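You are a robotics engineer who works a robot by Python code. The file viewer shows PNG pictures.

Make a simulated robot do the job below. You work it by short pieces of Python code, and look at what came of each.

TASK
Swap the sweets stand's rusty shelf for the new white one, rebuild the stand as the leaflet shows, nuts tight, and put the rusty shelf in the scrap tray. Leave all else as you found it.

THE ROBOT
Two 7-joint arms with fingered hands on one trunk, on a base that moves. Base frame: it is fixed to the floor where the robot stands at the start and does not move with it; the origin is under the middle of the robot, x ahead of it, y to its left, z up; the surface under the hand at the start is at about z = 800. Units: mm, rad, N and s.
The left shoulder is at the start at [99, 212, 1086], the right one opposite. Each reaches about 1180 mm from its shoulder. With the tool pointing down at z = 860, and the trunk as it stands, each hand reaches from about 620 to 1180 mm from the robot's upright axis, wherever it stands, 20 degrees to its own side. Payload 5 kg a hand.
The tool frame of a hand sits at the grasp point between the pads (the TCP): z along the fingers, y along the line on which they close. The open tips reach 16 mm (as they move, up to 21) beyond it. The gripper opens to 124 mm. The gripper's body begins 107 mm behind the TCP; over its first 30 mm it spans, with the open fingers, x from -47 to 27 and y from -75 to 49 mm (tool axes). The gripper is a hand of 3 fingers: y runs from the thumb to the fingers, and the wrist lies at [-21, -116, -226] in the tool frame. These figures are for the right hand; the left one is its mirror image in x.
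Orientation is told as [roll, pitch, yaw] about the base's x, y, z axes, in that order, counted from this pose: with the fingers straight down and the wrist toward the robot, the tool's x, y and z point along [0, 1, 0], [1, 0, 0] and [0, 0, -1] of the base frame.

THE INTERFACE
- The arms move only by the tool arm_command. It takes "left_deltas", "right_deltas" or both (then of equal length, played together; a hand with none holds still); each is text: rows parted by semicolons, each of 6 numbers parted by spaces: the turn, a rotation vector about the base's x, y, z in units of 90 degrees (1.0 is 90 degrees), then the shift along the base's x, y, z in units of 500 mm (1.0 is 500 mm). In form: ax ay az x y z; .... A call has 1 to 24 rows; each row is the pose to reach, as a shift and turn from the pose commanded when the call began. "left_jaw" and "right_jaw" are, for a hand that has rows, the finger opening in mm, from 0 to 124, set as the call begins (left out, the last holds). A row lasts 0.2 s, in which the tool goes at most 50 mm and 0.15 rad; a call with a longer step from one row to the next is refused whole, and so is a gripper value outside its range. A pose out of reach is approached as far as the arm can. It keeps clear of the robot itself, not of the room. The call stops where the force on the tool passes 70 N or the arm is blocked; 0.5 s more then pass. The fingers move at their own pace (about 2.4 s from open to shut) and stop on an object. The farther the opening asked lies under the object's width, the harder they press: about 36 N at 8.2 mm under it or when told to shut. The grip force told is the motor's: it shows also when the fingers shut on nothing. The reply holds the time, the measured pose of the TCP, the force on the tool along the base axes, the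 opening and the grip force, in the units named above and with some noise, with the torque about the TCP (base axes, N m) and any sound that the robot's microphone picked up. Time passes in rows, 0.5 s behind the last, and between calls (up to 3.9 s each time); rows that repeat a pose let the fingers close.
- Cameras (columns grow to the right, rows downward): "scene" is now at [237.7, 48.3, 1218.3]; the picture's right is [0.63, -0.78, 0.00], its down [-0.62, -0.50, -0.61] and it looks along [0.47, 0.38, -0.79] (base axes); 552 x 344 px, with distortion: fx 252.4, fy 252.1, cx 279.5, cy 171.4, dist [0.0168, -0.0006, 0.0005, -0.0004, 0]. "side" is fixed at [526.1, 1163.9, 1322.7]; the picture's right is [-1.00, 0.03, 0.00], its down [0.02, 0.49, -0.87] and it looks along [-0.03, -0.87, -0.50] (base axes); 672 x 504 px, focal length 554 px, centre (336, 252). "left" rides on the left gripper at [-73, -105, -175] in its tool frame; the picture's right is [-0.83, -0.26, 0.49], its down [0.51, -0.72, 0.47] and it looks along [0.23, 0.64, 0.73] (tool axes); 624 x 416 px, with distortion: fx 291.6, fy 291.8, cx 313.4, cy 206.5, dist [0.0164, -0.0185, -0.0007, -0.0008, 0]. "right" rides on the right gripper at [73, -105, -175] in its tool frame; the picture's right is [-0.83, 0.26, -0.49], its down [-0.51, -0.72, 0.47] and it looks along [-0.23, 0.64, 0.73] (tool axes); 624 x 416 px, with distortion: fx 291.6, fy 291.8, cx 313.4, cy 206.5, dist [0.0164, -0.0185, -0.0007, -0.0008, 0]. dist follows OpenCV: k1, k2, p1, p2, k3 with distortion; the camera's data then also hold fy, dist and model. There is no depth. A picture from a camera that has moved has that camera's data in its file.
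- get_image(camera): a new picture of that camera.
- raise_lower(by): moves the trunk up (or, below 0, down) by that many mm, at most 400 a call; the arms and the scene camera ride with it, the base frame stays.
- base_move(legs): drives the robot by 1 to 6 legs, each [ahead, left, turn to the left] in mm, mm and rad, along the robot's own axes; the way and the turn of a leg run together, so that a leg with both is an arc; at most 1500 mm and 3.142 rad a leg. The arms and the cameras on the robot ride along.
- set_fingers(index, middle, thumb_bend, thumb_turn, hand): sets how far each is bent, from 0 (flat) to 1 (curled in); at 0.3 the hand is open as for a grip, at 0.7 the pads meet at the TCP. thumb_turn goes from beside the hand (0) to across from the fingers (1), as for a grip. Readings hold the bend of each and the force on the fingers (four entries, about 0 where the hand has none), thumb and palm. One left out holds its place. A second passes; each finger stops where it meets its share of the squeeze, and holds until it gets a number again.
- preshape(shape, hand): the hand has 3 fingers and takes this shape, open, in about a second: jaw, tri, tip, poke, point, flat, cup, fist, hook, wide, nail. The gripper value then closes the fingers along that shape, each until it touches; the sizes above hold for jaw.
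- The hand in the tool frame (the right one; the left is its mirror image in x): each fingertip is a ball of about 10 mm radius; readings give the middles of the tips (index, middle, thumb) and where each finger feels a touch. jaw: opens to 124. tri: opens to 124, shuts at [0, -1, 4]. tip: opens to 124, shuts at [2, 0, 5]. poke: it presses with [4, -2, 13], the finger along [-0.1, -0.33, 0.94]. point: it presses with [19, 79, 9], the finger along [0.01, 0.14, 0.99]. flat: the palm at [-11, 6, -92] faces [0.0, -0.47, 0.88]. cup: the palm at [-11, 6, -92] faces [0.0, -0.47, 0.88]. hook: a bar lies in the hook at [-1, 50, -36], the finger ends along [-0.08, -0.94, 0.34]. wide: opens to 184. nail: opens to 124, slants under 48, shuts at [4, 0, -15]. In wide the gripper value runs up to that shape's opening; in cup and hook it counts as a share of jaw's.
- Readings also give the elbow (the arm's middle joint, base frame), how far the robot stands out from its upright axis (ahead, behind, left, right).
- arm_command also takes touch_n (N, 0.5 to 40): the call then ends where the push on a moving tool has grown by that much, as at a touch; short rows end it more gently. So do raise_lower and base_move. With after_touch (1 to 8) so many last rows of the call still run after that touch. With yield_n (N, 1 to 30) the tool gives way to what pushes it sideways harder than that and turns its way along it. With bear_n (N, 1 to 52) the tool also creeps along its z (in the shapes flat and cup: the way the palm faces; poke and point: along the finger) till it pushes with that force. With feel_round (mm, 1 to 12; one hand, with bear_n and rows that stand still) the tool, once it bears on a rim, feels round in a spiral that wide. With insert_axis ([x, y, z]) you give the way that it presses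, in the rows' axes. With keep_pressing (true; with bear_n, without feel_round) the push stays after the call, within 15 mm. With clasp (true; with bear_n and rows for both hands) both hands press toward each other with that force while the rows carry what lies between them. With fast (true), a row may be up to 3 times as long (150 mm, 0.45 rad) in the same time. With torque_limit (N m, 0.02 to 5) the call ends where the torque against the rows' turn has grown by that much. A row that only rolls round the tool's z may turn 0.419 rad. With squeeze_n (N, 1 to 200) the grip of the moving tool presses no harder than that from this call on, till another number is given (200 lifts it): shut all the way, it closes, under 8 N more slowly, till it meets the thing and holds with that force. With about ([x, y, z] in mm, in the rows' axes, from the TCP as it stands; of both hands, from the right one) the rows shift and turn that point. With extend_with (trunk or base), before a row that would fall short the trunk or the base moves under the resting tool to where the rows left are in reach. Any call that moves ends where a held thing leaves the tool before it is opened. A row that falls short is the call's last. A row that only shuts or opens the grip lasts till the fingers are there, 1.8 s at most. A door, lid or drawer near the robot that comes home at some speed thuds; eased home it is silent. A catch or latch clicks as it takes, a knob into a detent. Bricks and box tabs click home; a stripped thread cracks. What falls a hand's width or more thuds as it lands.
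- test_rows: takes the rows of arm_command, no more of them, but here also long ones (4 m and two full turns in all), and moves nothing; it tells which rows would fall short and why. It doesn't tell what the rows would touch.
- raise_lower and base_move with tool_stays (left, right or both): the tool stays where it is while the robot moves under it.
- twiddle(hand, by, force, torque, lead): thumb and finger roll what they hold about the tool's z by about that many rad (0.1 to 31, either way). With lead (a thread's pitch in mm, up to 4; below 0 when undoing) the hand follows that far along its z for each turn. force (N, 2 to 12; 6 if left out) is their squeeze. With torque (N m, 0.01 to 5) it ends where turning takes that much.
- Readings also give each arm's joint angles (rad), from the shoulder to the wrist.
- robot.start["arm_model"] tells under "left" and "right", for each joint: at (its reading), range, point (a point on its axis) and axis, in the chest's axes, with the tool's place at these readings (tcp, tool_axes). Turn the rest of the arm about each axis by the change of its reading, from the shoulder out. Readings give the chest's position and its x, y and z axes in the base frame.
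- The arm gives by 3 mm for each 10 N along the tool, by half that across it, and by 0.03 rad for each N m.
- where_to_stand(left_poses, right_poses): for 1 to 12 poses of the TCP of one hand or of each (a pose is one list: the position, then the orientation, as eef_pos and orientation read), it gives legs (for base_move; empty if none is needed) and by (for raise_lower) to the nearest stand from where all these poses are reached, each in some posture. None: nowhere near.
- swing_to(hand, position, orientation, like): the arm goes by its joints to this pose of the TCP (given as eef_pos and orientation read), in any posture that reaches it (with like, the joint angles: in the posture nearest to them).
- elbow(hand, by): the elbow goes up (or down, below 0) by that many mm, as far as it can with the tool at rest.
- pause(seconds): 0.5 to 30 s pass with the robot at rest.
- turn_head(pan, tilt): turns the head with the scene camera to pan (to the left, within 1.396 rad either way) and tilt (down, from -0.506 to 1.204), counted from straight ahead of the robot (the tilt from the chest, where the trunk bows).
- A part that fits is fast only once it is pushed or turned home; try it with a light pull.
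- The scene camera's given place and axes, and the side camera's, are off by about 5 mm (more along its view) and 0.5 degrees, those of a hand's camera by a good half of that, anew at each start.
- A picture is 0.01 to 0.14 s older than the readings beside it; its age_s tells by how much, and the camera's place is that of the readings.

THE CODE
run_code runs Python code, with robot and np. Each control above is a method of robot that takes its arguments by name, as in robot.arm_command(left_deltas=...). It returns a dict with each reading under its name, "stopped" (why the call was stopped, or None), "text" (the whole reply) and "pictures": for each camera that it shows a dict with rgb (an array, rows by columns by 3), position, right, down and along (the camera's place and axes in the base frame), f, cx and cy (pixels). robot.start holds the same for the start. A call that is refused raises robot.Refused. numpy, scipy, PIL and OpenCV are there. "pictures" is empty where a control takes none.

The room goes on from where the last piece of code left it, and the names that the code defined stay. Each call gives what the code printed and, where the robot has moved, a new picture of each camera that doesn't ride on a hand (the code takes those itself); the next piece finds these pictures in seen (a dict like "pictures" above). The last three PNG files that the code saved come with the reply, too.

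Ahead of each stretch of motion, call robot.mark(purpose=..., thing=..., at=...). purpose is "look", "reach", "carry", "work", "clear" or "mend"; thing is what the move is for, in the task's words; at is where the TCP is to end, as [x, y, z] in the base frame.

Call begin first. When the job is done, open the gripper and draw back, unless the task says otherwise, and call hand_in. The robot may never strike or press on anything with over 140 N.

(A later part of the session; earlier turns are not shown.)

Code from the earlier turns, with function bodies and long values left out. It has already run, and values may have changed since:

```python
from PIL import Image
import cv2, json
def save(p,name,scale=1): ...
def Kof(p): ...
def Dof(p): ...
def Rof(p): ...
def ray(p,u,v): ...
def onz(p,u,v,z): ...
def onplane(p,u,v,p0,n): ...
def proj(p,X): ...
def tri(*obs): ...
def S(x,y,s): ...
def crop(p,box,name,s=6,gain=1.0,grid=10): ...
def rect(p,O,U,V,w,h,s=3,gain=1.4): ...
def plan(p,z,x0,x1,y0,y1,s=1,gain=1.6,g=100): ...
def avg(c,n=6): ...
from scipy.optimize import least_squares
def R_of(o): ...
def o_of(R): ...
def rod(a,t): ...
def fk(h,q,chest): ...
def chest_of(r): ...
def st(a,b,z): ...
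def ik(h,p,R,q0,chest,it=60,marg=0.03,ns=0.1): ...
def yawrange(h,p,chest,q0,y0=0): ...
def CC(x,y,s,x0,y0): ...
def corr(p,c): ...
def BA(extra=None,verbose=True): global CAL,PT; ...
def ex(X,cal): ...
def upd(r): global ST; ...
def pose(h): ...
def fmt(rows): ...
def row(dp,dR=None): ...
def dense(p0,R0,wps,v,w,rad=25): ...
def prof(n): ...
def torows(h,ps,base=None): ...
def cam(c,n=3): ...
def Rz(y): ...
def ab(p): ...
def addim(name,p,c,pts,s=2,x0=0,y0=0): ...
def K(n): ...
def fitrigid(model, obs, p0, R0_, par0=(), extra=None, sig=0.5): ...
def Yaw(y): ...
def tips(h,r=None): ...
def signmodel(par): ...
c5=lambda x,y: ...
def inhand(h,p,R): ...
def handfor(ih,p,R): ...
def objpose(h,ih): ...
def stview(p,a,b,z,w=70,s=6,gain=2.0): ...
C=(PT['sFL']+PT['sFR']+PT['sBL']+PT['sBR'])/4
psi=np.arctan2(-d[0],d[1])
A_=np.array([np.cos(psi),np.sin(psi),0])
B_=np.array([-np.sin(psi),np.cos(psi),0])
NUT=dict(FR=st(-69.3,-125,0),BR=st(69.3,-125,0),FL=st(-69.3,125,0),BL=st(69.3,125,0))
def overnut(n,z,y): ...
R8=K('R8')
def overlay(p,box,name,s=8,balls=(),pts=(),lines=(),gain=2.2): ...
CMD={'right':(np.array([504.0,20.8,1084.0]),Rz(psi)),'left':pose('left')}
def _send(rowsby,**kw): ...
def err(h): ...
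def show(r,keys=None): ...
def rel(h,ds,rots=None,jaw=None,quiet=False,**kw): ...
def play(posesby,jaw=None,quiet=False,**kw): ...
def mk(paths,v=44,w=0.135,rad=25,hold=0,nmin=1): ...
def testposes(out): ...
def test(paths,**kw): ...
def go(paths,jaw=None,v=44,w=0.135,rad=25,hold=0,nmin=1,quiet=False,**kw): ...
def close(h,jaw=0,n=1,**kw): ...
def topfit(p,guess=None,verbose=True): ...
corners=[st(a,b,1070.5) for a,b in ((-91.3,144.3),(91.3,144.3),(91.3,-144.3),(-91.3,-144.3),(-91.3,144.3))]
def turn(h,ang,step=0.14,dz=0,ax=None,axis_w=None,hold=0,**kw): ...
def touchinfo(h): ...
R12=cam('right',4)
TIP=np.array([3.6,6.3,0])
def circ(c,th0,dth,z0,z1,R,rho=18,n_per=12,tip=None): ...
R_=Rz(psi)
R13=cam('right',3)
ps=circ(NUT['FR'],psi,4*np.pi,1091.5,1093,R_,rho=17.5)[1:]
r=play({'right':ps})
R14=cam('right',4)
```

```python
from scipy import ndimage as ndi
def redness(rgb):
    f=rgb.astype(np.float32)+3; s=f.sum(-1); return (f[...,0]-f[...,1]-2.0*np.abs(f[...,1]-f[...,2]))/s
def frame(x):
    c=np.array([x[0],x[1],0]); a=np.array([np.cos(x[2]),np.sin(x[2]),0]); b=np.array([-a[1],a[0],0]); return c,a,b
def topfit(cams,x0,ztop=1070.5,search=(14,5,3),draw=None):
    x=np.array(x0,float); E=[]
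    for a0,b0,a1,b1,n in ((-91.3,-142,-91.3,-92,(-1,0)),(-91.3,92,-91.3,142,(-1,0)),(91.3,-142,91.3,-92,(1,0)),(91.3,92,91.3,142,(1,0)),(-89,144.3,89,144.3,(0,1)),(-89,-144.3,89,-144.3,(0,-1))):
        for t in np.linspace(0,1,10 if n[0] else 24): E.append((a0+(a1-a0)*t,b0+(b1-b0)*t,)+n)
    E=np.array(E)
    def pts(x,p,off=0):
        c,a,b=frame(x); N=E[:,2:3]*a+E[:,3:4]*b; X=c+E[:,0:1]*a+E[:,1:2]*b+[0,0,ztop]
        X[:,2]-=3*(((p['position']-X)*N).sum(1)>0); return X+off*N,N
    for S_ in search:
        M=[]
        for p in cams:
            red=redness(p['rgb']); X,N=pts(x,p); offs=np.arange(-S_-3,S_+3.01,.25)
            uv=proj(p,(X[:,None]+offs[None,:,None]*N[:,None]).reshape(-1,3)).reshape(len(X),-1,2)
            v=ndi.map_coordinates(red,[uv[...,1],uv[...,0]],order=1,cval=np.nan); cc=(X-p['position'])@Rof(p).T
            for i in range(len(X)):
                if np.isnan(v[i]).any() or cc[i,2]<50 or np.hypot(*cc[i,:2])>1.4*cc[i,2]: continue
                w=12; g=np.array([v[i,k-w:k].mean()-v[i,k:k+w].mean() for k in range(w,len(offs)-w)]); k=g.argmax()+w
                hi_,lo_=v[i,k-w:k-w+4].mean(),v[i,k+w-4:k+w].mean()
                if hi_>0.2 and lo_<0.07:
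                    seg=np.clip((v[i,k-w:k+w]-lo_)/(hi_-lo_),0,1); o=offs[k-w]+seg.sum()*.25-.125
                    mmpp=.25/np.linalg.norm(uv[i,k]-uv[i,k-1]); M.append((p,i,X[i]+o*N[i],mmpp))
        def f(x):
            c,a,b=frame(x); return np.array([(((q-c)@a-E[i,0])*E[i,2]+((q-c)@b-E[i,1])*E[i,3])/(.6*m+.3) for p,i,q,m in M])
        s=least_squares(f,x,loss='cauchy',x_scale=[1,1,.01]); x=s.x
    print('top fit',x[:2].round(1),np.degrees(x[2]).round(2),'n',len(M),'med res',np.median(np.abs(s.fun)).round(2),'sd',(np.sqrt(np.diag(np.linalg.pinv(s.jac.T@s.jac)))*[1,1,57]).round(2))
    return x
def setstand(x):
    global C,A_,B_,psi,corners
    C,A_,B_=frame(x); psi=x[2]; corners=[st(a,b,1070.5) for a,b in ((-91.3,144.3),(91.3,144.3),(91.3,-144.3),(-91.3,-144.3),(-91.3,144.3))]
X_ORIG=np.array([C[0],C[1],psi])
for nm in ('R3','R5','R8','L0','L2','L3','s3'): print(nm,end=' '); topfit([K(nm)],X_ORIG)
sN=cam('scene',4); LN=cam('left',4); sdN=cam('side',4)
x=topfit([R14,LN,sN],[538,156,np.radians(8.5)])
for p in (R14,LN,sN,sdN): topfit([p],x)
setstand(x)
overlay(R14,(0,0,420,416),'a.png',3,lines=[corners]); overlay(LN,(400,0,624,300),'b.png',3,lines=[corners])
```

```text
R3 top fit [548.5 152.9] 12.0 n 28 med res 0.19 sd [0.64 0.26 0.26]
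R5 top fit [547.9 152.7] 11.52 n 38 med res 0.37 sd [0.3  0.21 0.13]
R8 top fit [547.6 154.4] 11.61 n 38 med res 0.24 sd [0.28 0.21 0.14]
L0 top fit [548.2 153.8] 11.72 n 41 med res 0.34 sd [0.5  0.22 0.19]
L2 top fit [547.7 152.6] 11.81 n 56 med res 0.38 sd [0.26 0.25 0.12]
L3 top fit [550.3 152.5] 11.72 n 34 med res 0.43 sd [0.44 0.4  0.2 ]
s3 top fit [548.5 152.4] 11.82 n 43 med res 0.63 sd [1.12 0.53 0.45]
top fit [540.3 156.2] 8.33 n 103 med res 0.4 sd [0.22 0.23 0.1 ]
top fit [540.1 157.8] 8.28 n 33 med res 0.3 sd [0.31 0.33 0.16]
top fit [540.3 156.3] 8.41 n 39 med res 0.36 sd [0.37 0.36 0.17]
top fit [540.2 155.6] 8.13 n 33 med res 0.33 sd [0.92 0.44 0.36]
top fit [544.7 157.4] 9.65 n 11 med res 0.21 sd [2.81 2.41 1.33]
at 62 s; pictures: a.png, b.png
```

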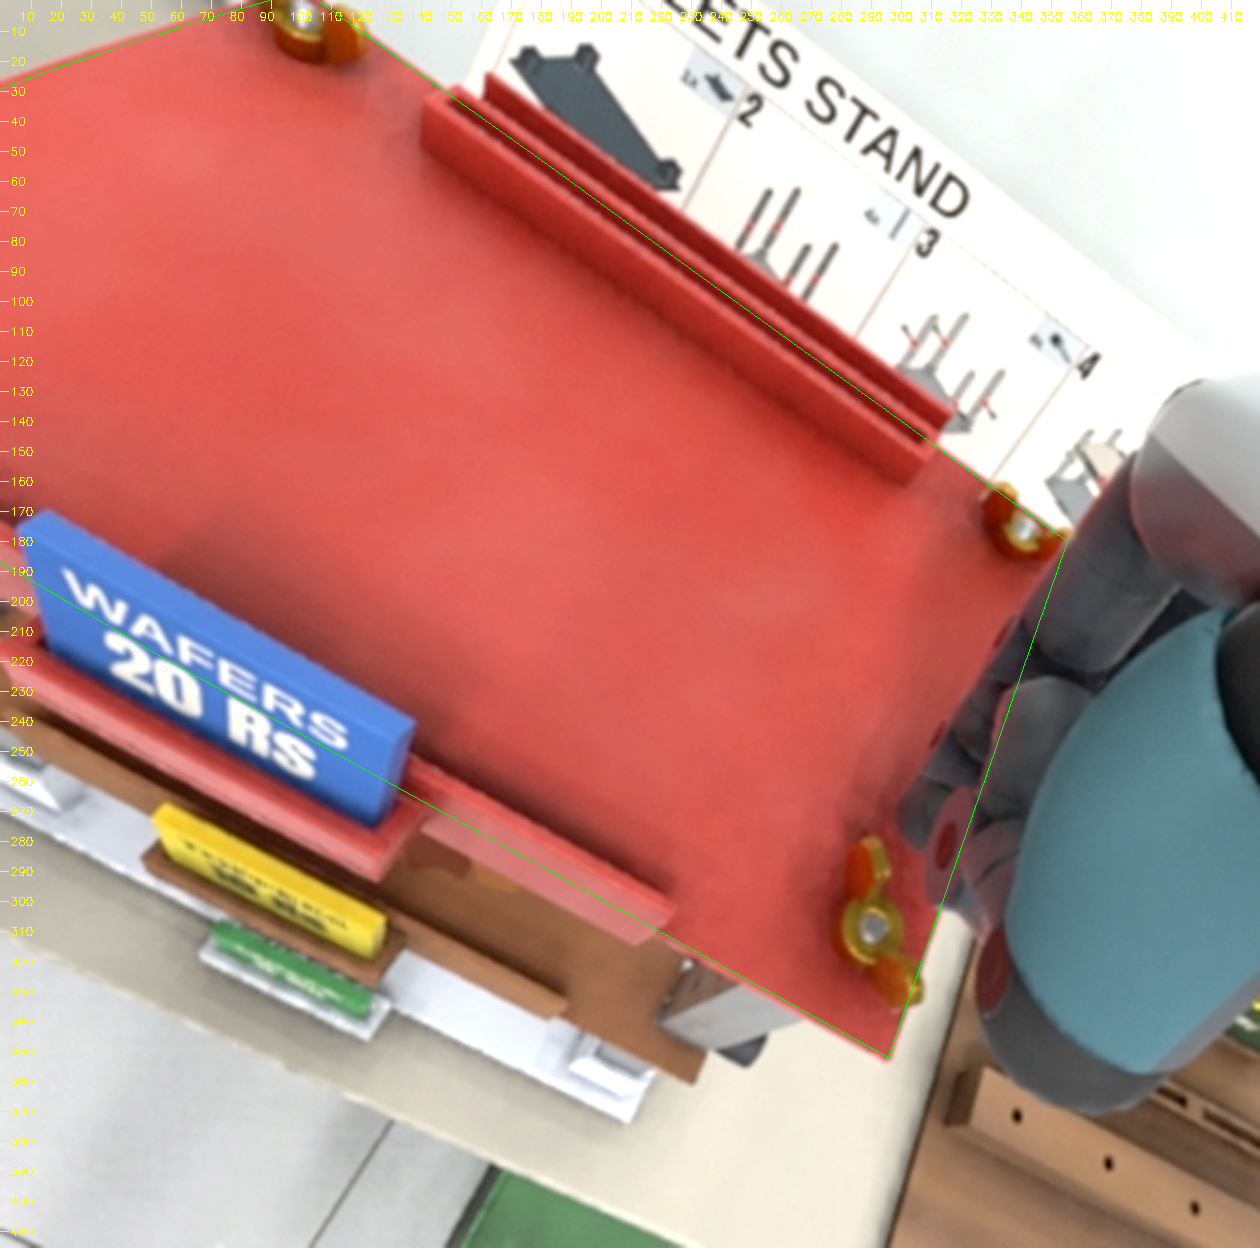

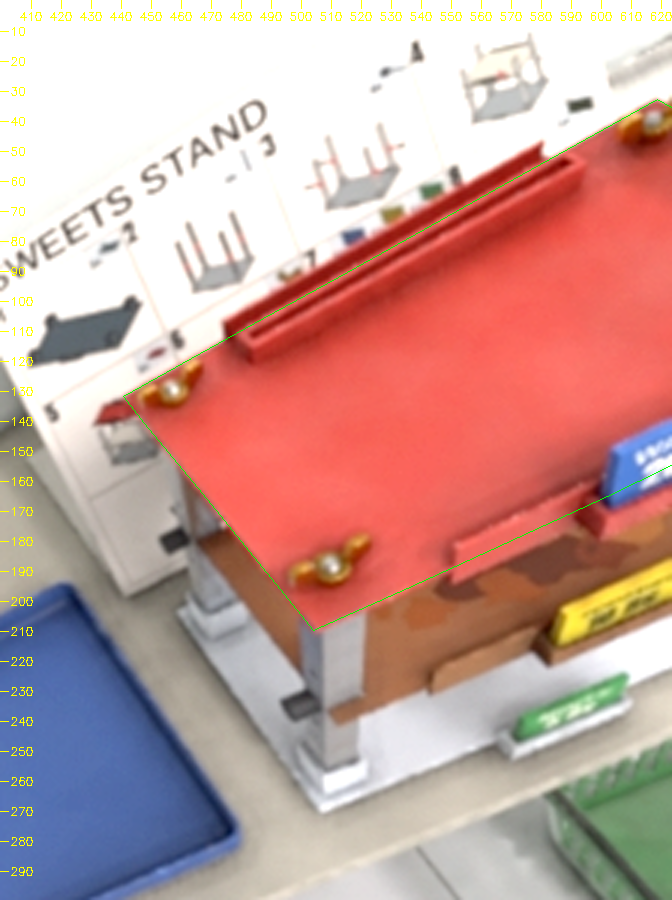

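```python
CMD['left']=pose('left')
yl=psi-1.2
path={'left':[(st(-10,100,1180),Rz(yl)),(st(0,72,1125),Rz(yl)),(st(0,72,1096),Rz(yl))]}
test(path)
robot.mark(purpose='reach',thing="the stand's top, to hold it down",at=list(st(0,72,1087)))
r=go(path,jaw={'left':80},rad=30)
print(r['left_elbow'],tips('left'))
LN=cam('left',3); overlay(LN,(0,0,624,416),'a.png',2,lines=[corners])
```

```text
['every row is in reach']
t 64.7 stopped: None
left pos [529.0, 227.1, 1094.5] ori [0.0, 0.003, -1.053] err [-0.9 -0.3 -1.5] [0.003 0.001 0.002] F [-0.3, 0.1, -0.6] M [0.0, 0.0, 0.0] w 80.7 gf 0.0 q [-0.613, 2.368, 0.895, 1.855, 2.257, -0.646, -0.593]
[143.3, 579.8, 1456.7] [[ 546.58020046  181.08548034 1089.15392362]
 [ 566.84802306  190.55893896 1089.24852318]
 [ 504.33214187  270.60637243 1090.25001957]]
at 65 s; pictures: scene, side, a.png
```

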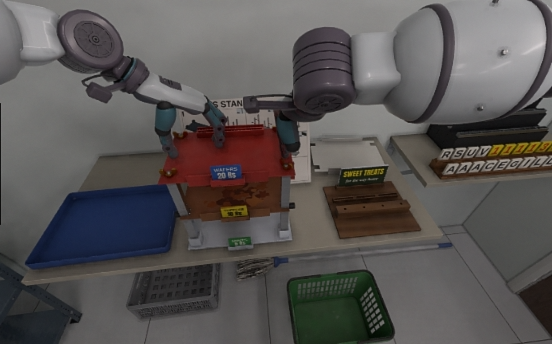

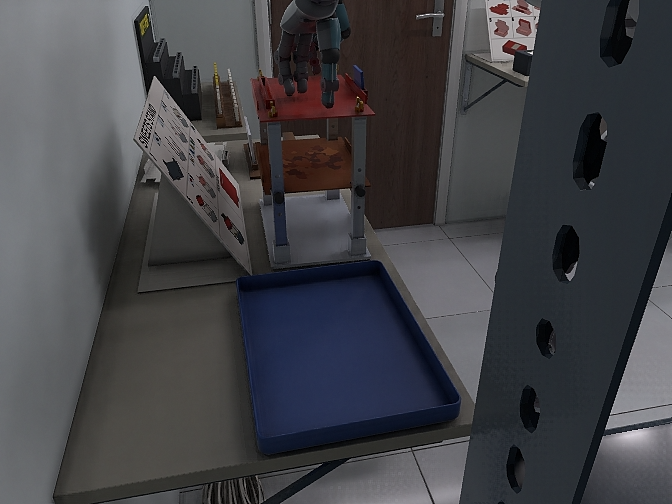

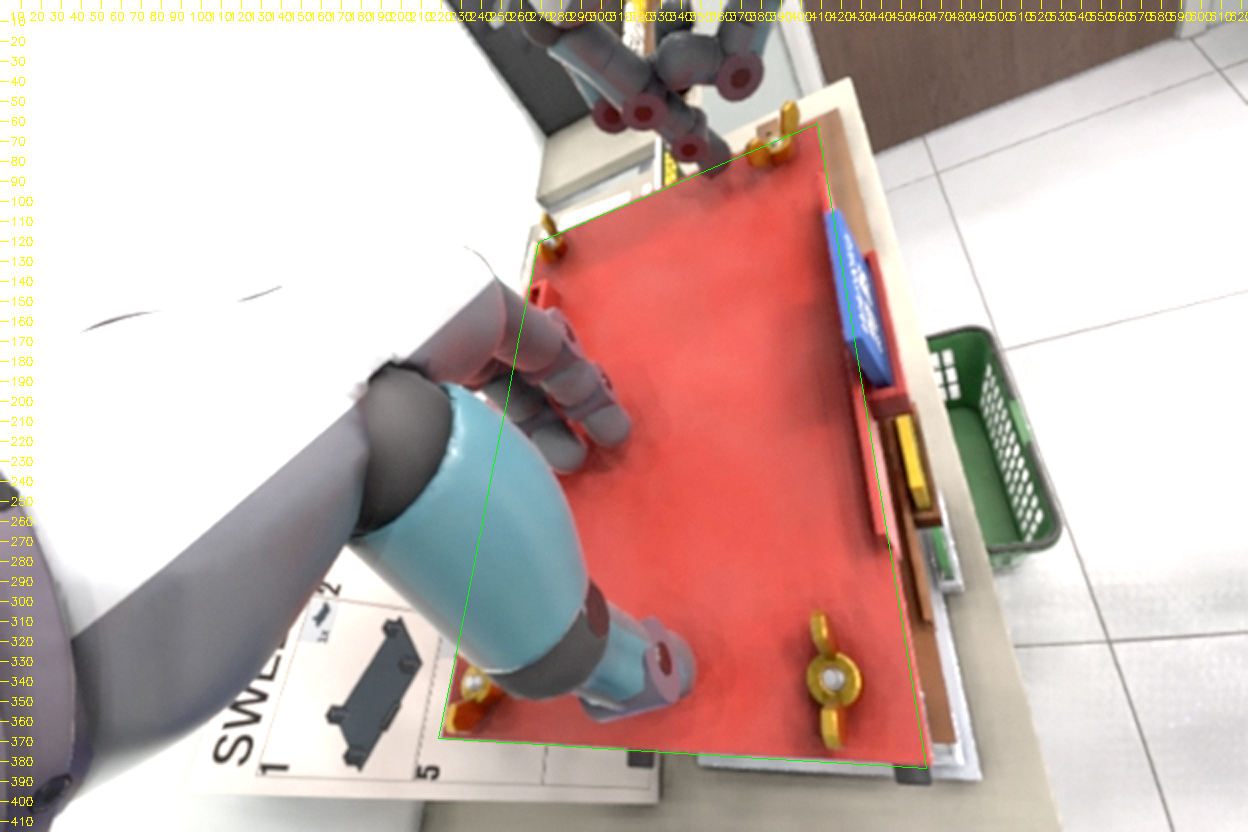

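```python
robot.mark(purpose='work',thing="the stand's top, held down",at=list(st(0,72,1086)))
r=rel('left',[[0,0,-4],[0,0,-7]]+[[0,0,-7]]*4,bear_n=24,keep_pressing=True); touchinfo('left')
LN=cam('left',4); R14=cam('right',3)
x=topfit([LN,R14],[C[0],C[1],psi]); topfit([LN],x); topfit([R14],x); setstand(x)
def nutlines(c,z0,th):
    u=np.array([np.cos(th),np.sin(th),0]); c=np.r_[c[:2],z0]; L=[]
    for zz in (0,8): L.append([c+[7.5*np.cos(t),7.5*np.sin(t),zz] for t in np.linspace(0,2*np.pi,17)])
    for s in (1,-1): L.append([c+s*u*rr+[0,0,zz] for rr,zz in ((7,1),(12,3.5),(17.5,9.5),(18.3,15),(15,19.5),(9.5,19.5),(6,9),(7,1))])
    return L
def findstud(p,guess,z=1080.5,rng=6):
    s=4;w=2*(rng+9); im=rect(p,np.r_[guess[:2],z]+[w/2,w/2,0],[0,-1,0],[-1,0,0],w,w,s,1).astype(np.float32)+3
    blue=im[...,2]/im[...,0]; brass=(im[...,1]-im[...,2])/im[...,0]
    yy,xx=np.mgrid[-8*s:8*s+1,-8*s:8*s+1]; rr=np.hypot(xx,yy)/s
    k1=(rr<2.8)*1.; k2=((rr>3.8)&(rr<6.3))*1.
    sc=ndi.convolve(np.clip(blue,0,.9),k1/k1.sum())-ndi.convolve(np.clip(blue,0,.9),k2/k2.sum())+ndi.convolve(brass,k2/k2.sum())
    c=w*s//2; sub=sc[c-rng*s:c+rng*s+1,c-rng*s:c+rng*s+1]; i,j=np.unravel_index(sub.argmax(),sub.shape)
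    return np.r_[guess[:2],0]+np.array([rng-i/s,rng-j/s,0]),round(float(sub.max()),2)
for n,(a,b) in dict(FR=(-69.3,-125),BR=(69.3,-125),FL=(-69.3,125),BL=(69.3,125)).items():
    for p in (LN,R14):
        q,sc=findstud(p,st(a,b,0)); print(n,ab(q),sc)
overlay(LN,(360,35,420,100),'a.png',12,lines=nutlines(st(-69.3,-125,0),1072.5,psi+0.6))
overlay(R14,(265,270,325,345),'b.png',12,lines=nutlines(findstud(R14,st(-69.3,-125,0))[0],1072.5,psi+0.6))
```

```text
t 66.0 stopped: None
left pos [529.0, 226.0, 1087.1] ori [0.004, -0.004, -1.052] err [0.1 0.1 7.2] [0. 0. 0.] F [0.9, 0.4, 23.9] M [0.05, 0.08, 0.03] w 79.8 gf 0.1 q [-0.627, 2.368, 0.892, 1.855, 2.246, -0.628, -0.593]
[[-7.5, 48.7, 5.2], [16.2, 48.6, 3.7], [0.0, -51.7, 4.4]] [[-12.4, 52.8, 16.1], [10.8, 48.8, 16.3], [-4.7, -57.5, 14.2]] [5.3, 7.0, 0.0, 0.0, 12.1, 0.0]
top fit [539.6 155.5] 8.66 n 95 med res 0.47 sd [0.15 0.15 0.07]
top fit [540.  155.7] 8.81 n 62 med res 0.32 sd [0.17 0.17 0.08]
top fit [539.6 153.8] 8.7 n 34 med res 0.15 sd [0.26 0.26 0.12]
FR [ -71.1 -127.     0. ] 0.76
FR [ -71.8 -127.9    0. ] 1.11
BR [  71.3 -123.8    0. ] 0.64
BR [  68.9 -126.     0. ] 0.72
FL [-69.9 124.1   0. ] 1.19
FL [-62.5 130.    0. ] 0.0
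BL [ 68.3 125.2   0. ] 0.84
BL [ 68.1 121.9   0. ] 0.8
at 66 s; pictures: scene, side, a.png, b.png
```

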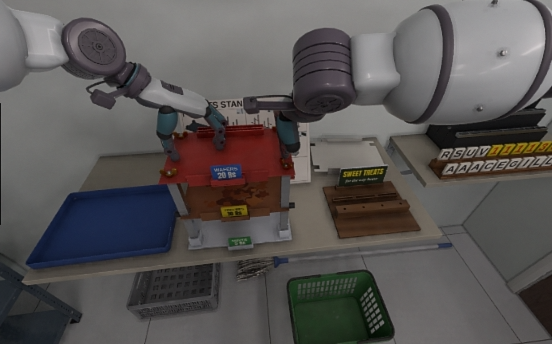

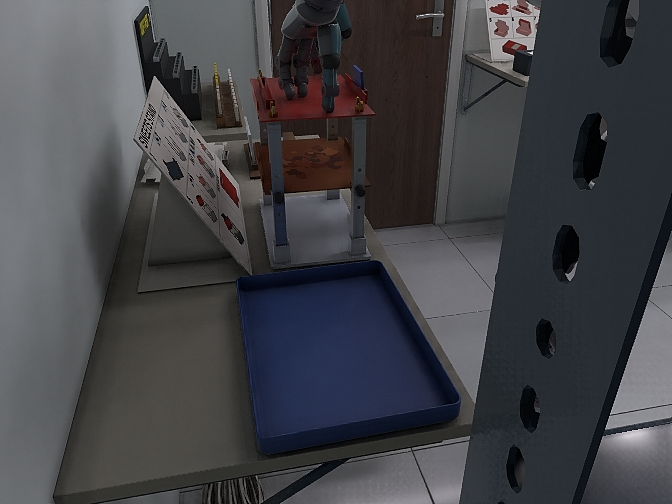

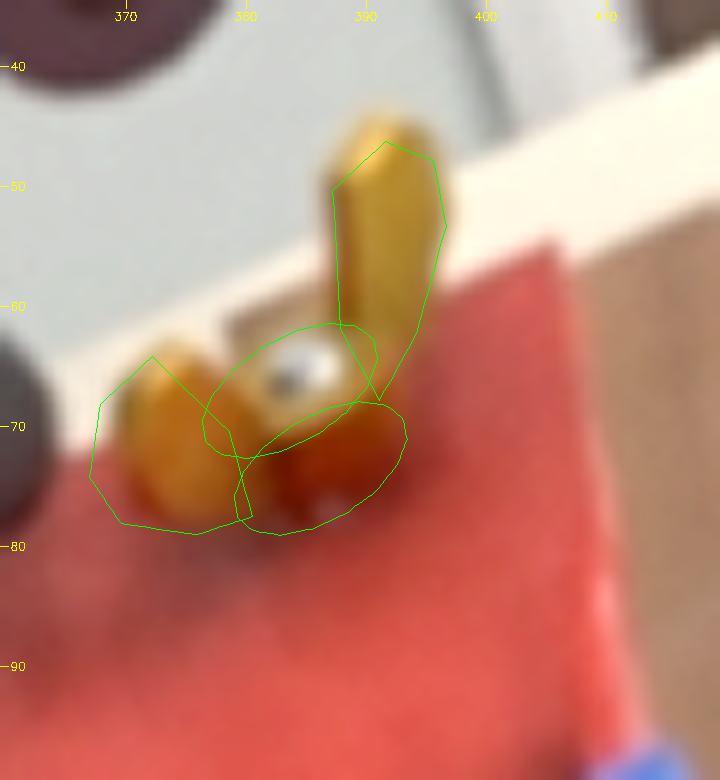

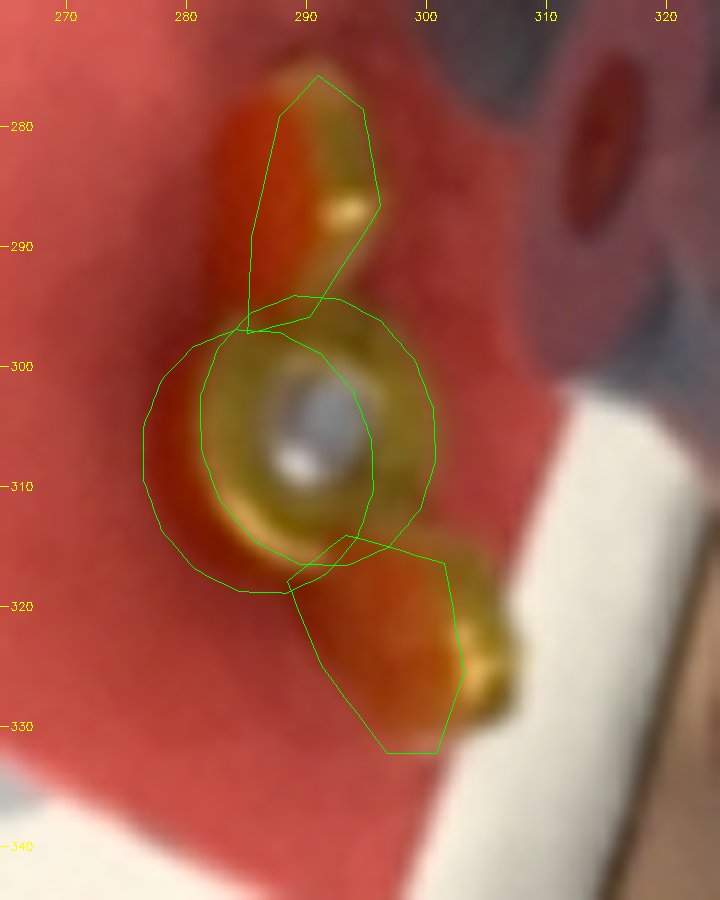

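```python
NUT['FR']=st(-71.3,-127.3,0); TIP=np.array([4.5,4.0,0])
robot.mark(purpose='work',thing='front right wing nut',at=list(NUT['FR']+[0,0,1095]))
print(ab(tips('right')[0]))
ps=circ(NUT['FR'],psi-0.1,2*np.pi,1093,1094,R_,rho=18.5)
r=play({'right':ps},touch_n=9); touchinfo('right'); print(r['left_force'])
def look(n='FR',h='right',zb=1073):
    global LN,RN
    LN=cam('left',3); RN=cam('right',3)
    x=topfit([LN,RN],[C[0],C[1],psi]); setstand(x)
    ims=[]
    for p in (RN,LN):
        q,sc=findstud(p,NUT[n]); print(n,ab(q),sc)
        u,v=proj(p,NUT[n]+[0,0,1082])[0].astype(int); w=int(28*p['f']/np.linalg.norm(NUT[n]+[0,0,1082]-p['position']))
        if w<u<624-w and w<v<416-w:
            im=overlay(p,(u-w,v-w,u+w,v+w),'t.png',12,lines=nutlines(q,zb,0)[:2]); ims.append(cv2.resize(im,(600,600),interpolation=cv2.INTER_AREA))
    import os; os.remove('t.png')
    Image.fromarray(np.hstack(ims)).save('a.png')
look()
```

```text
[ -43.2 -129.  1086.8]
t 71.1 stopped: stopped in row 12 (right hand): the force on the tool changed by as much as was asked; the commanded pose now lies on the row's line, as far along as the tool got
right pos [489.7, -6.9, 1094.3] ori [0.001, 0.0, 0.204] err [-0.1 -0.6  0.3] [0. 0. 0.] F [-0.4, -4.2, 1.1] M [0.0, -0.03, 0.01] w 0.2 gf 0.0 q [2.173, 0.909, -1.695, 2.327, 1.038, -1.422, 1.473]
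[[4.8, 1.0, 3.2], [-12.8, -3.4, -57.0], [7.3, -3.7, -50.4]] [[10.6, 5.1, 3.8], None, None] [4.2, 0.0, 0.0, 0.0, 0.0, 0.0]
[0.7, 1.4, 24.0]
top fit [540.2 156.1] 8.75 n 99 med res 0.54 sd [0.16 0.16 0.07]
FR [ -67.5 -123.9    0. ] 1.09
FR [ -69.3 -124.1    0. ] 0.68
at 71 s; pictures: scene, side, a.png
```

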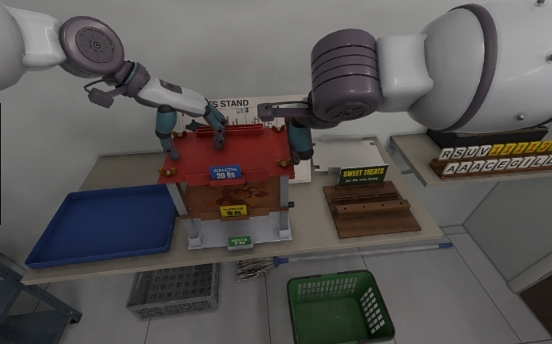

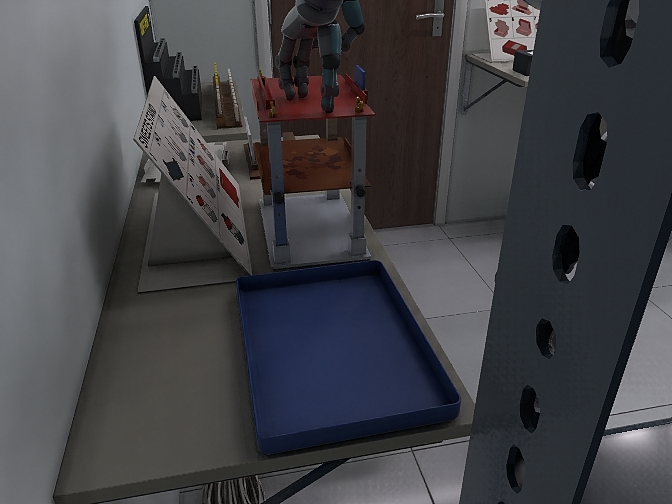

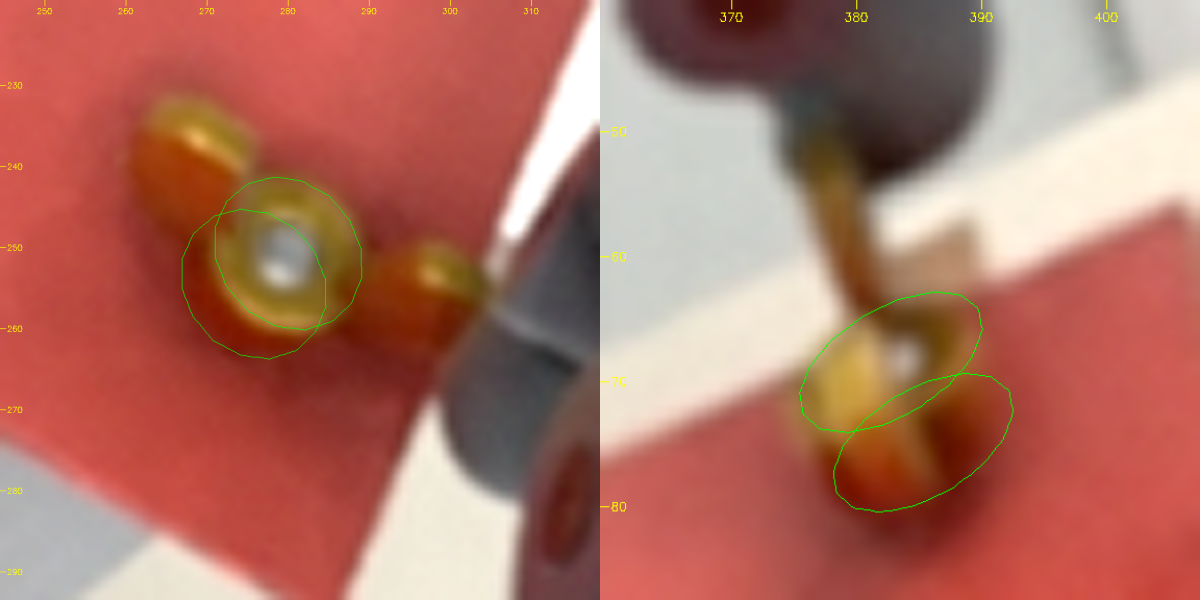

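```python
TIP=np.array([5,1.2,0]); NUT['FR']=st(-69.3,-125.3,0)
d=tips('right')[0]-NUT['FR']; print(np.degrees(np.arctan2(d[1],d[0])-psi),np.hypot(*d[:2]))
th=psi+np.radians(-135)
ps=[circ(NUT['FR'],th+0.1,0.01,1093.5,1093.5,R_,rho=20)[0]]+circ(NUT['FR'],th,2*np.pi+np.radians(135),1093.5,1094.5,R_,rho=14.5)
r=play({'right':ps},touch_n=9); touchinfo('right'); print(r['left_force'])
look(zb=1074)
```

```text
-101.28141052615976 23.706322543063344
t 72.5 stopped: stopped in row 3 (right hand): the force on the tool changed by as much as was asked; the commanded pose now lies on the row's line, as far along as the tool got
right pos [481.6, -4.0, 1095.6] ori [-0.002, -0.008, 0.204] err [-0.  -0.8  0.5] [0. 0. 0.] F [-0.2, -5.1, 1.6] M [-0.03, -0.02, -0.07] w 0.2 gf 0.0 q [2.168, 0.904, -1.689, 2.346, 1.028, -1.438, 1.492]
[[3.8, 2.8, 4.8], [-12.8, -3.4, -57.0], [7.7, -3.3, -50.9]] [[7.4, 12.8, 7.0], None, None] [4.5, 0.0, 0.1, 0.1, 0.0, 0.1]
[0.8, 1.5, 24.7]
top fit [539.5 156.8] 8.41 n 97 med res 0.32 sd [0.14 0.16 0.06]
FR [ -67.9 -123.     0. ] 1.07
FR [ -69.2 -124.6    0. ] 0.71
at 73 s; pictures: scene, side, a.png
```

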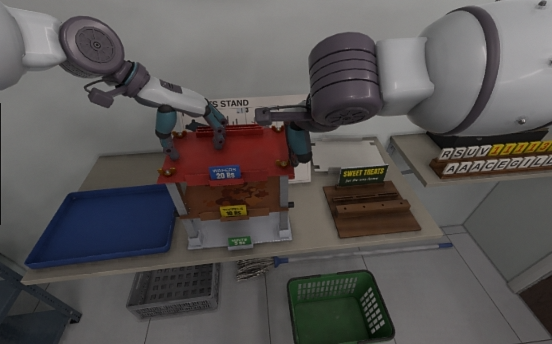

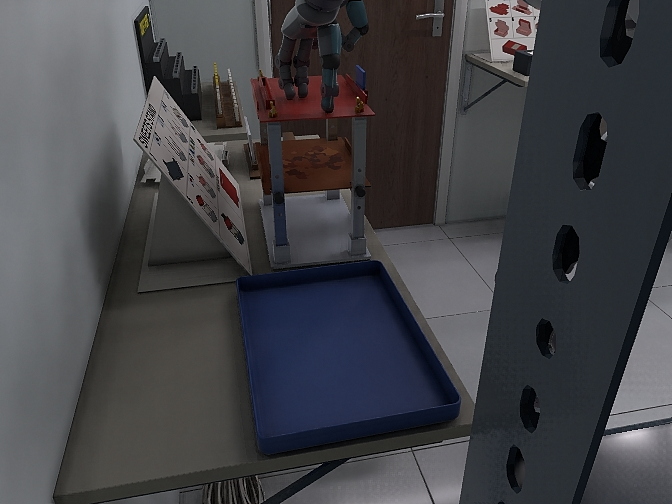

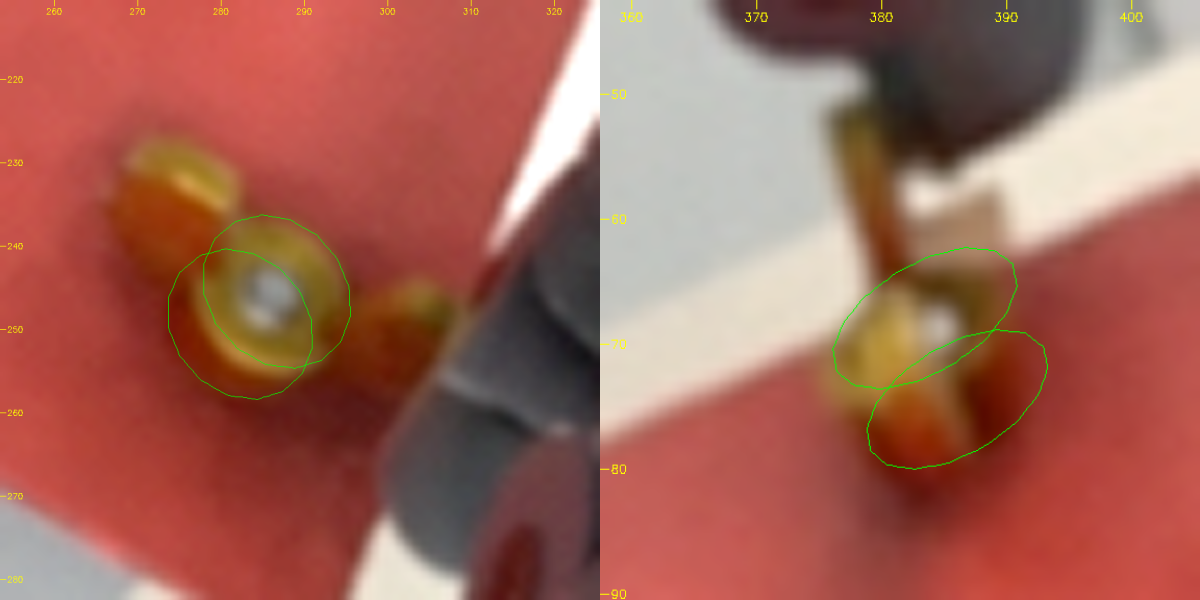

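```python
import time; t0=time.time()
TIP=np.array([4.8,2.8,0]); NUT['FR']=st(-69.3,-125.2,0)
def cp(n,deg,rho,z,R): return circ(NUT[n],psi+np.radians(deg),0.01,z,z,R,rho=rho)[0]
ps=[cp('FR',-138,26,1095.5,R_),cp('FR',-155,21,1095.5,R_)]+circ(NUT['FR'],psi+np.radians(-150),2*np.pi+np.radians(150),1095.5,1096.5,R_,rho=16.5)
r=play({'right':ps},touch_n=9); touchinfo('right'); print(r['left_force'],time.time()-t0)
look(zb=1074.5)
```

```text
t 74.4 stopped: stopped in row 4 (right hand): the force on the tool changed by as much as was asked; the commanded pose now lies on the row's line, as far along as the tool got
right pos [470.9, 4.9, 1093.3] ori [-0.003, 0.008, 0.213] err [-0.6 -0.5  0.4] [0. 0. 0.] F [-4.2, -3.1, 1.4] M [-0.02, -0.01, 0.05] w 0.2 gf 0.0 q [2.159, 0.878, -1.676, 2.351, 1.044, -1.461, 1.508]
[[4.9, -1.6, 3.0], [-12.8, -3.4, -57.0], [8.6, -3.8, -50.2]] [[9.4, 7.8, 5.3], None, None] [5.9, 0.1, 0.1, 0.1, 0.1, 0.1]
[1.9, 1.0, 23.6] 6.412354469299316
top fit [541.3 154.4] 9.15 n 93 med res 0.83 sd [0.19 0.2  0.09]
FR [ -68.5 -121.5    0. ] 0.9
FR [ -67.5 -123.5    0. ] 0.66
at 74 s; pictures: scene, side, a.png
```

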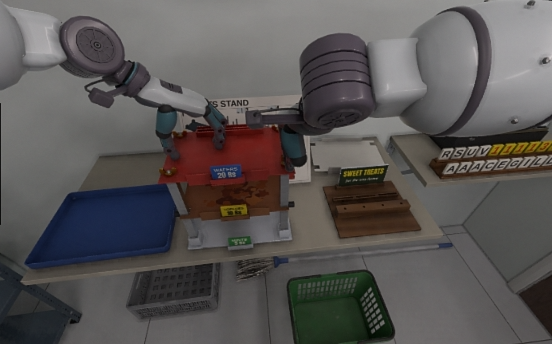

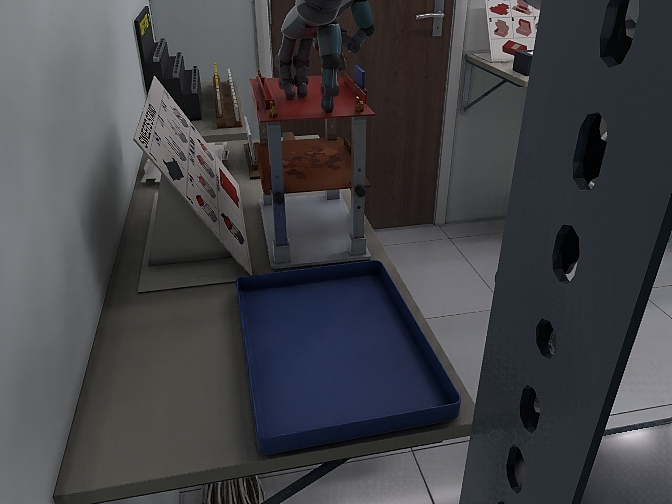

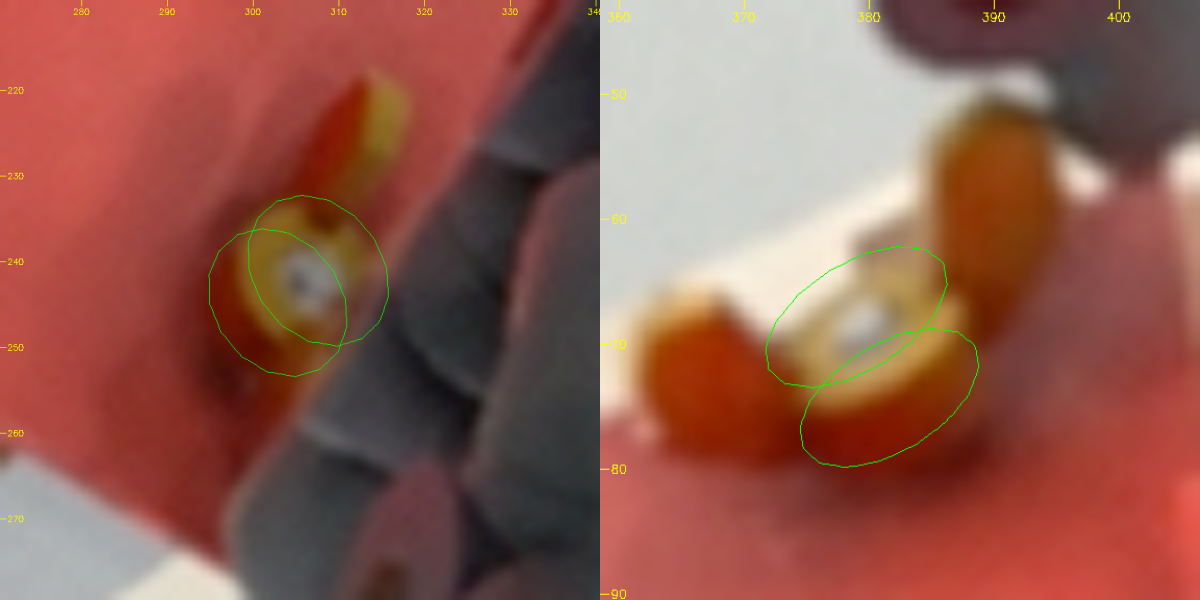

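```python
robot.mark(purpose='mend',thing='front right wing nut',at=list(NUT['FR']+[0,0,1096]))
print(ab(tips('right')[0]))
setstand(np.array([540.0,155.8,np.radians(8.7)]))
p0=CMD['right'][0]; out=-3*A_-2*B_
ps=[(p0+out+[0,0,4],R_),(p0+out+[0,0,13],R_),(p0+[0,0,20],R_),cp('FR',-115,17,1113,R_),cp('FR',-72,16.5,1112,R_)]
r=play({'right':ps}); touchinfo('right')
look(zb=1073.5)
```

```text
[ -95.1 -131.6 1090.3]
t 76.6 stopped: None
right pos [496.6, 3.7, 1112.0] ori [-0.001, 0.002, 0.203] err [1.7 0.9 0. ] [-0.001  0.002 -0.005] F [-0.1, -0.6, -0.5] M [0.01, 0.02, -0.02] w 0.2 gf 0.1 q [2.19, 0.88, -1.663, 2.295, 1.08, -1.445, 1.459]
[[4.2, 0.9, 4.4], [-12.8, -3.4, -57.0], [8.6, -3.8, -50.2]] None [0.0, 0.0, 0.0, 0.0, 0.1, 0.0]
top fit [539.4 153.9] 8.65 n 108 med res 0.47 sd [0.14 0.17 0.06]
FR [ -68.2 -121.7    0. ] 1.08
FR [ -67.6 -125.8    0. ] 0.71
at 77 s; pictures: scene, side, a.png
```

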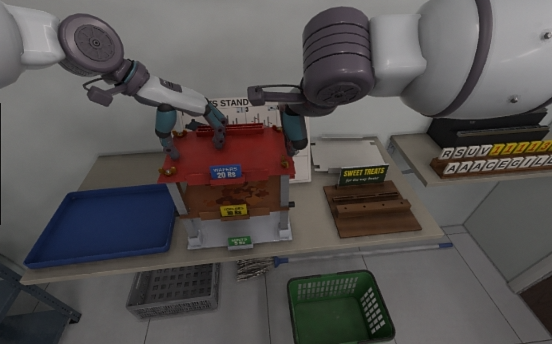

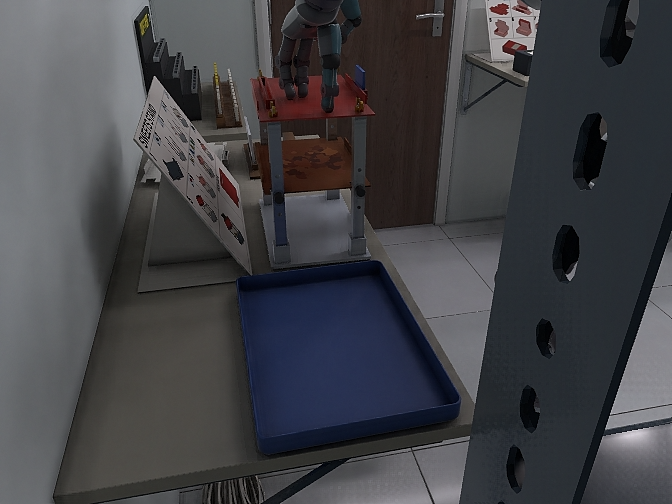

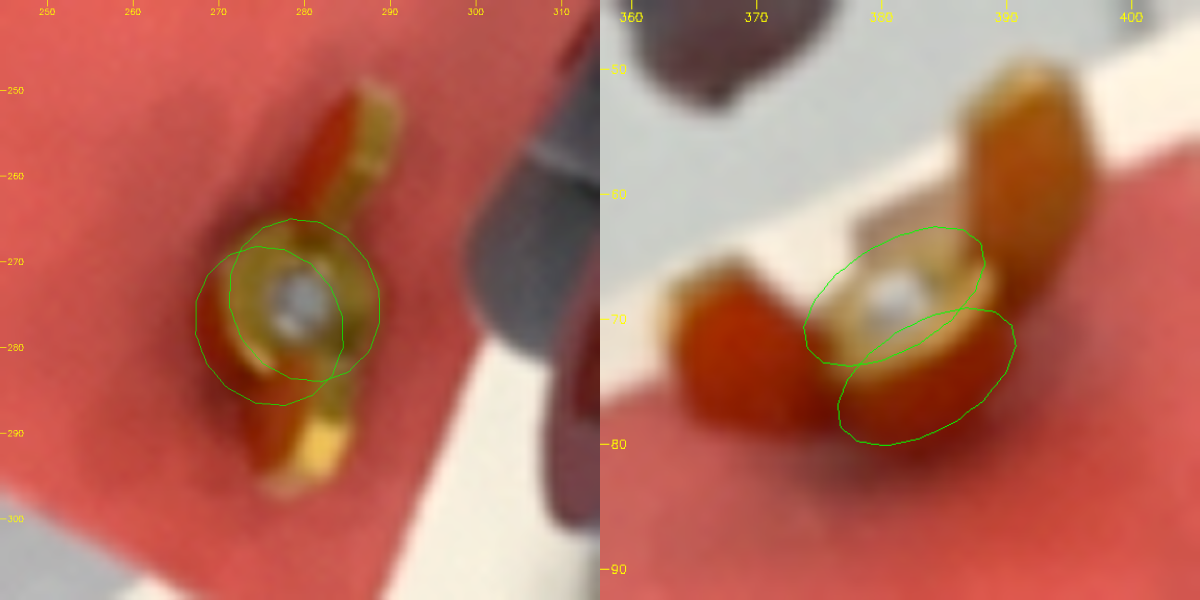

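```python
setstand(np.array([540.0,155.8,np.radians(8.7)])); NUT['FR']=st(-69.0,-125.0,0); TIP=np.array([4.8,2.5,0])
robot.mark(purpose='work',thing='front right wing nut',at=list(NUT['FR']+[0,0,1096]))
ps=[cp('FR',-72,16,1104,R_),cp('FR',-72,16,1097,R_)]+circ(NUT['FR'],psi+np.radians(-72),2*np.pi+np.radians(72),1094.5,1095.5,R_,rho=15.5)
r=play({'right':ps},touch_n=9); touchinfo('right'); print(r['left_force'])
look(zb=1073.5)
```

```text
t 81.5 stopped: stopped in row 14 (right hand): the force on the tool changed by as much as was asked; the commanded pose now lies on the row's line, as far along as the tool got
right pos [480.7, 9.3, 1095.0] ori [0.002, -0.004, 0.207] err [-0.2  0.   0.3] [0. 0. 0.] F [-1.3, 0.1, 0.9] M [0.01, -0.03, 0.01] w 0.2 gf 0.1 q [2.143, 0.874, -1.667, 2.33, 1.028, -1.45, 1.501]
[[5.6, 0.5, 3.8], [-12.8, -3.4, -57.0], [8.6, -3.8, -50.2]] [[-1.2, 8.3, 4.9], None, None] [2.0, 0.0, 0.1, 0.0, 0.1, 0.0]
[0.9, 1.5, 23.9]
top fit [541.3 154.3] 8.93 n 100 med res 0.29 sd [0.15 0.14 0.06]
FR [ -69.5 -127.2    0. ] 0.29
FR [ -69.3 -129.3    0. ] 0.53
at 81 s; pictures: scene, side, a.png
```

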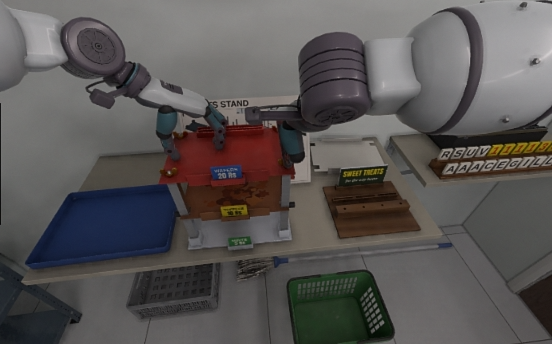

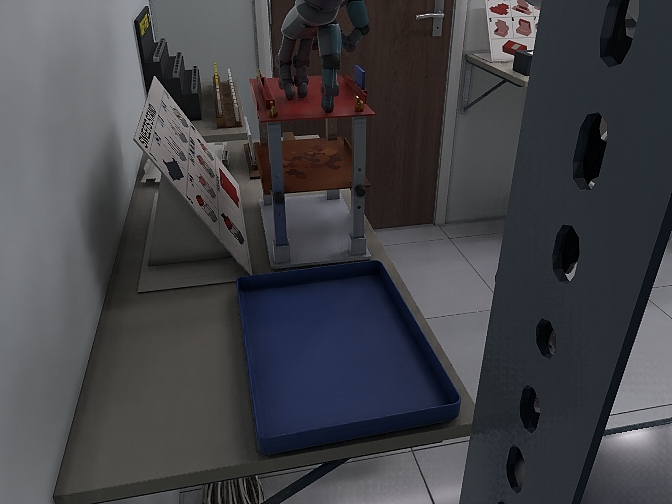

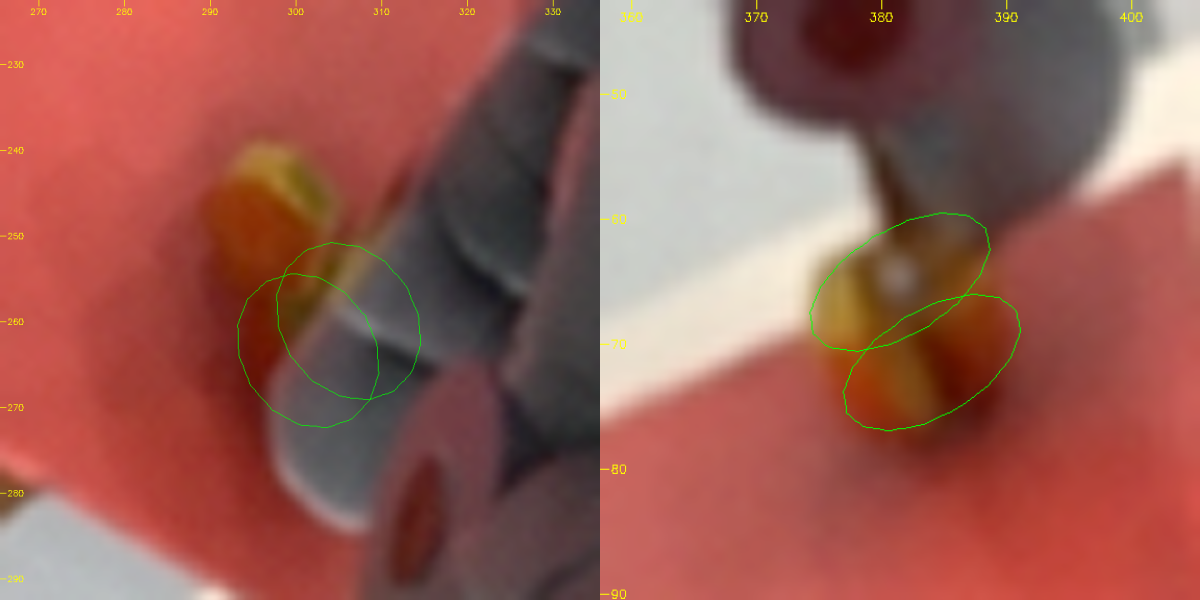

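```python
setstand(np.array([540.2,155.5,np.radians(8.7)])); NUT['FR']=st(-69.3,-125.3,0); AX=np.array([-1.5,-2.3,0])
robot.mark(purpose='mend',thing='front right wing nut',at=list(NUT['FR']+[0,0,1090]))
p0=CMD['right'][0]; tp,tR=overnut('FR',1122,psi-0.25)
r=play({'right':[(p0-1.5*A_+[0,0,5],R_),(p0-A_+[0,0,16],Rz(0.1)),((p0+tp)/2+[0,0,12],Rz(0)),(tp,tR)]},quiet=True)
r=upd(robot.preshape(shape='jaw',hand='right')); show(r,['right'])
look(zb=1074)
```

```text
t 83.6 stopped: None
right pos [493.6, 20.6, 1124.2] ori [0.006, -0.001, -0.095] err [ 0.5 -1.8  2.2] [ 0.006 -0.002  0.003] F [0.6, 0.1, 0.2] M [0.0, 0.02, -0.01] w 113.0 gf 0.0 q [2.196, 0.757, -1.646, 2.264, 1.11, -1.669, 1.778]
top fit [541.2 154.3] 8.81 n 112 med res 0.45 sd [0.15 0.18 0.07]
FR [ -69.1 -127.3    0. ] 1.0
FR [ -70.4 -129.4    0. ] 0.69
at 84 s; pictures: scene, side, a.png
```

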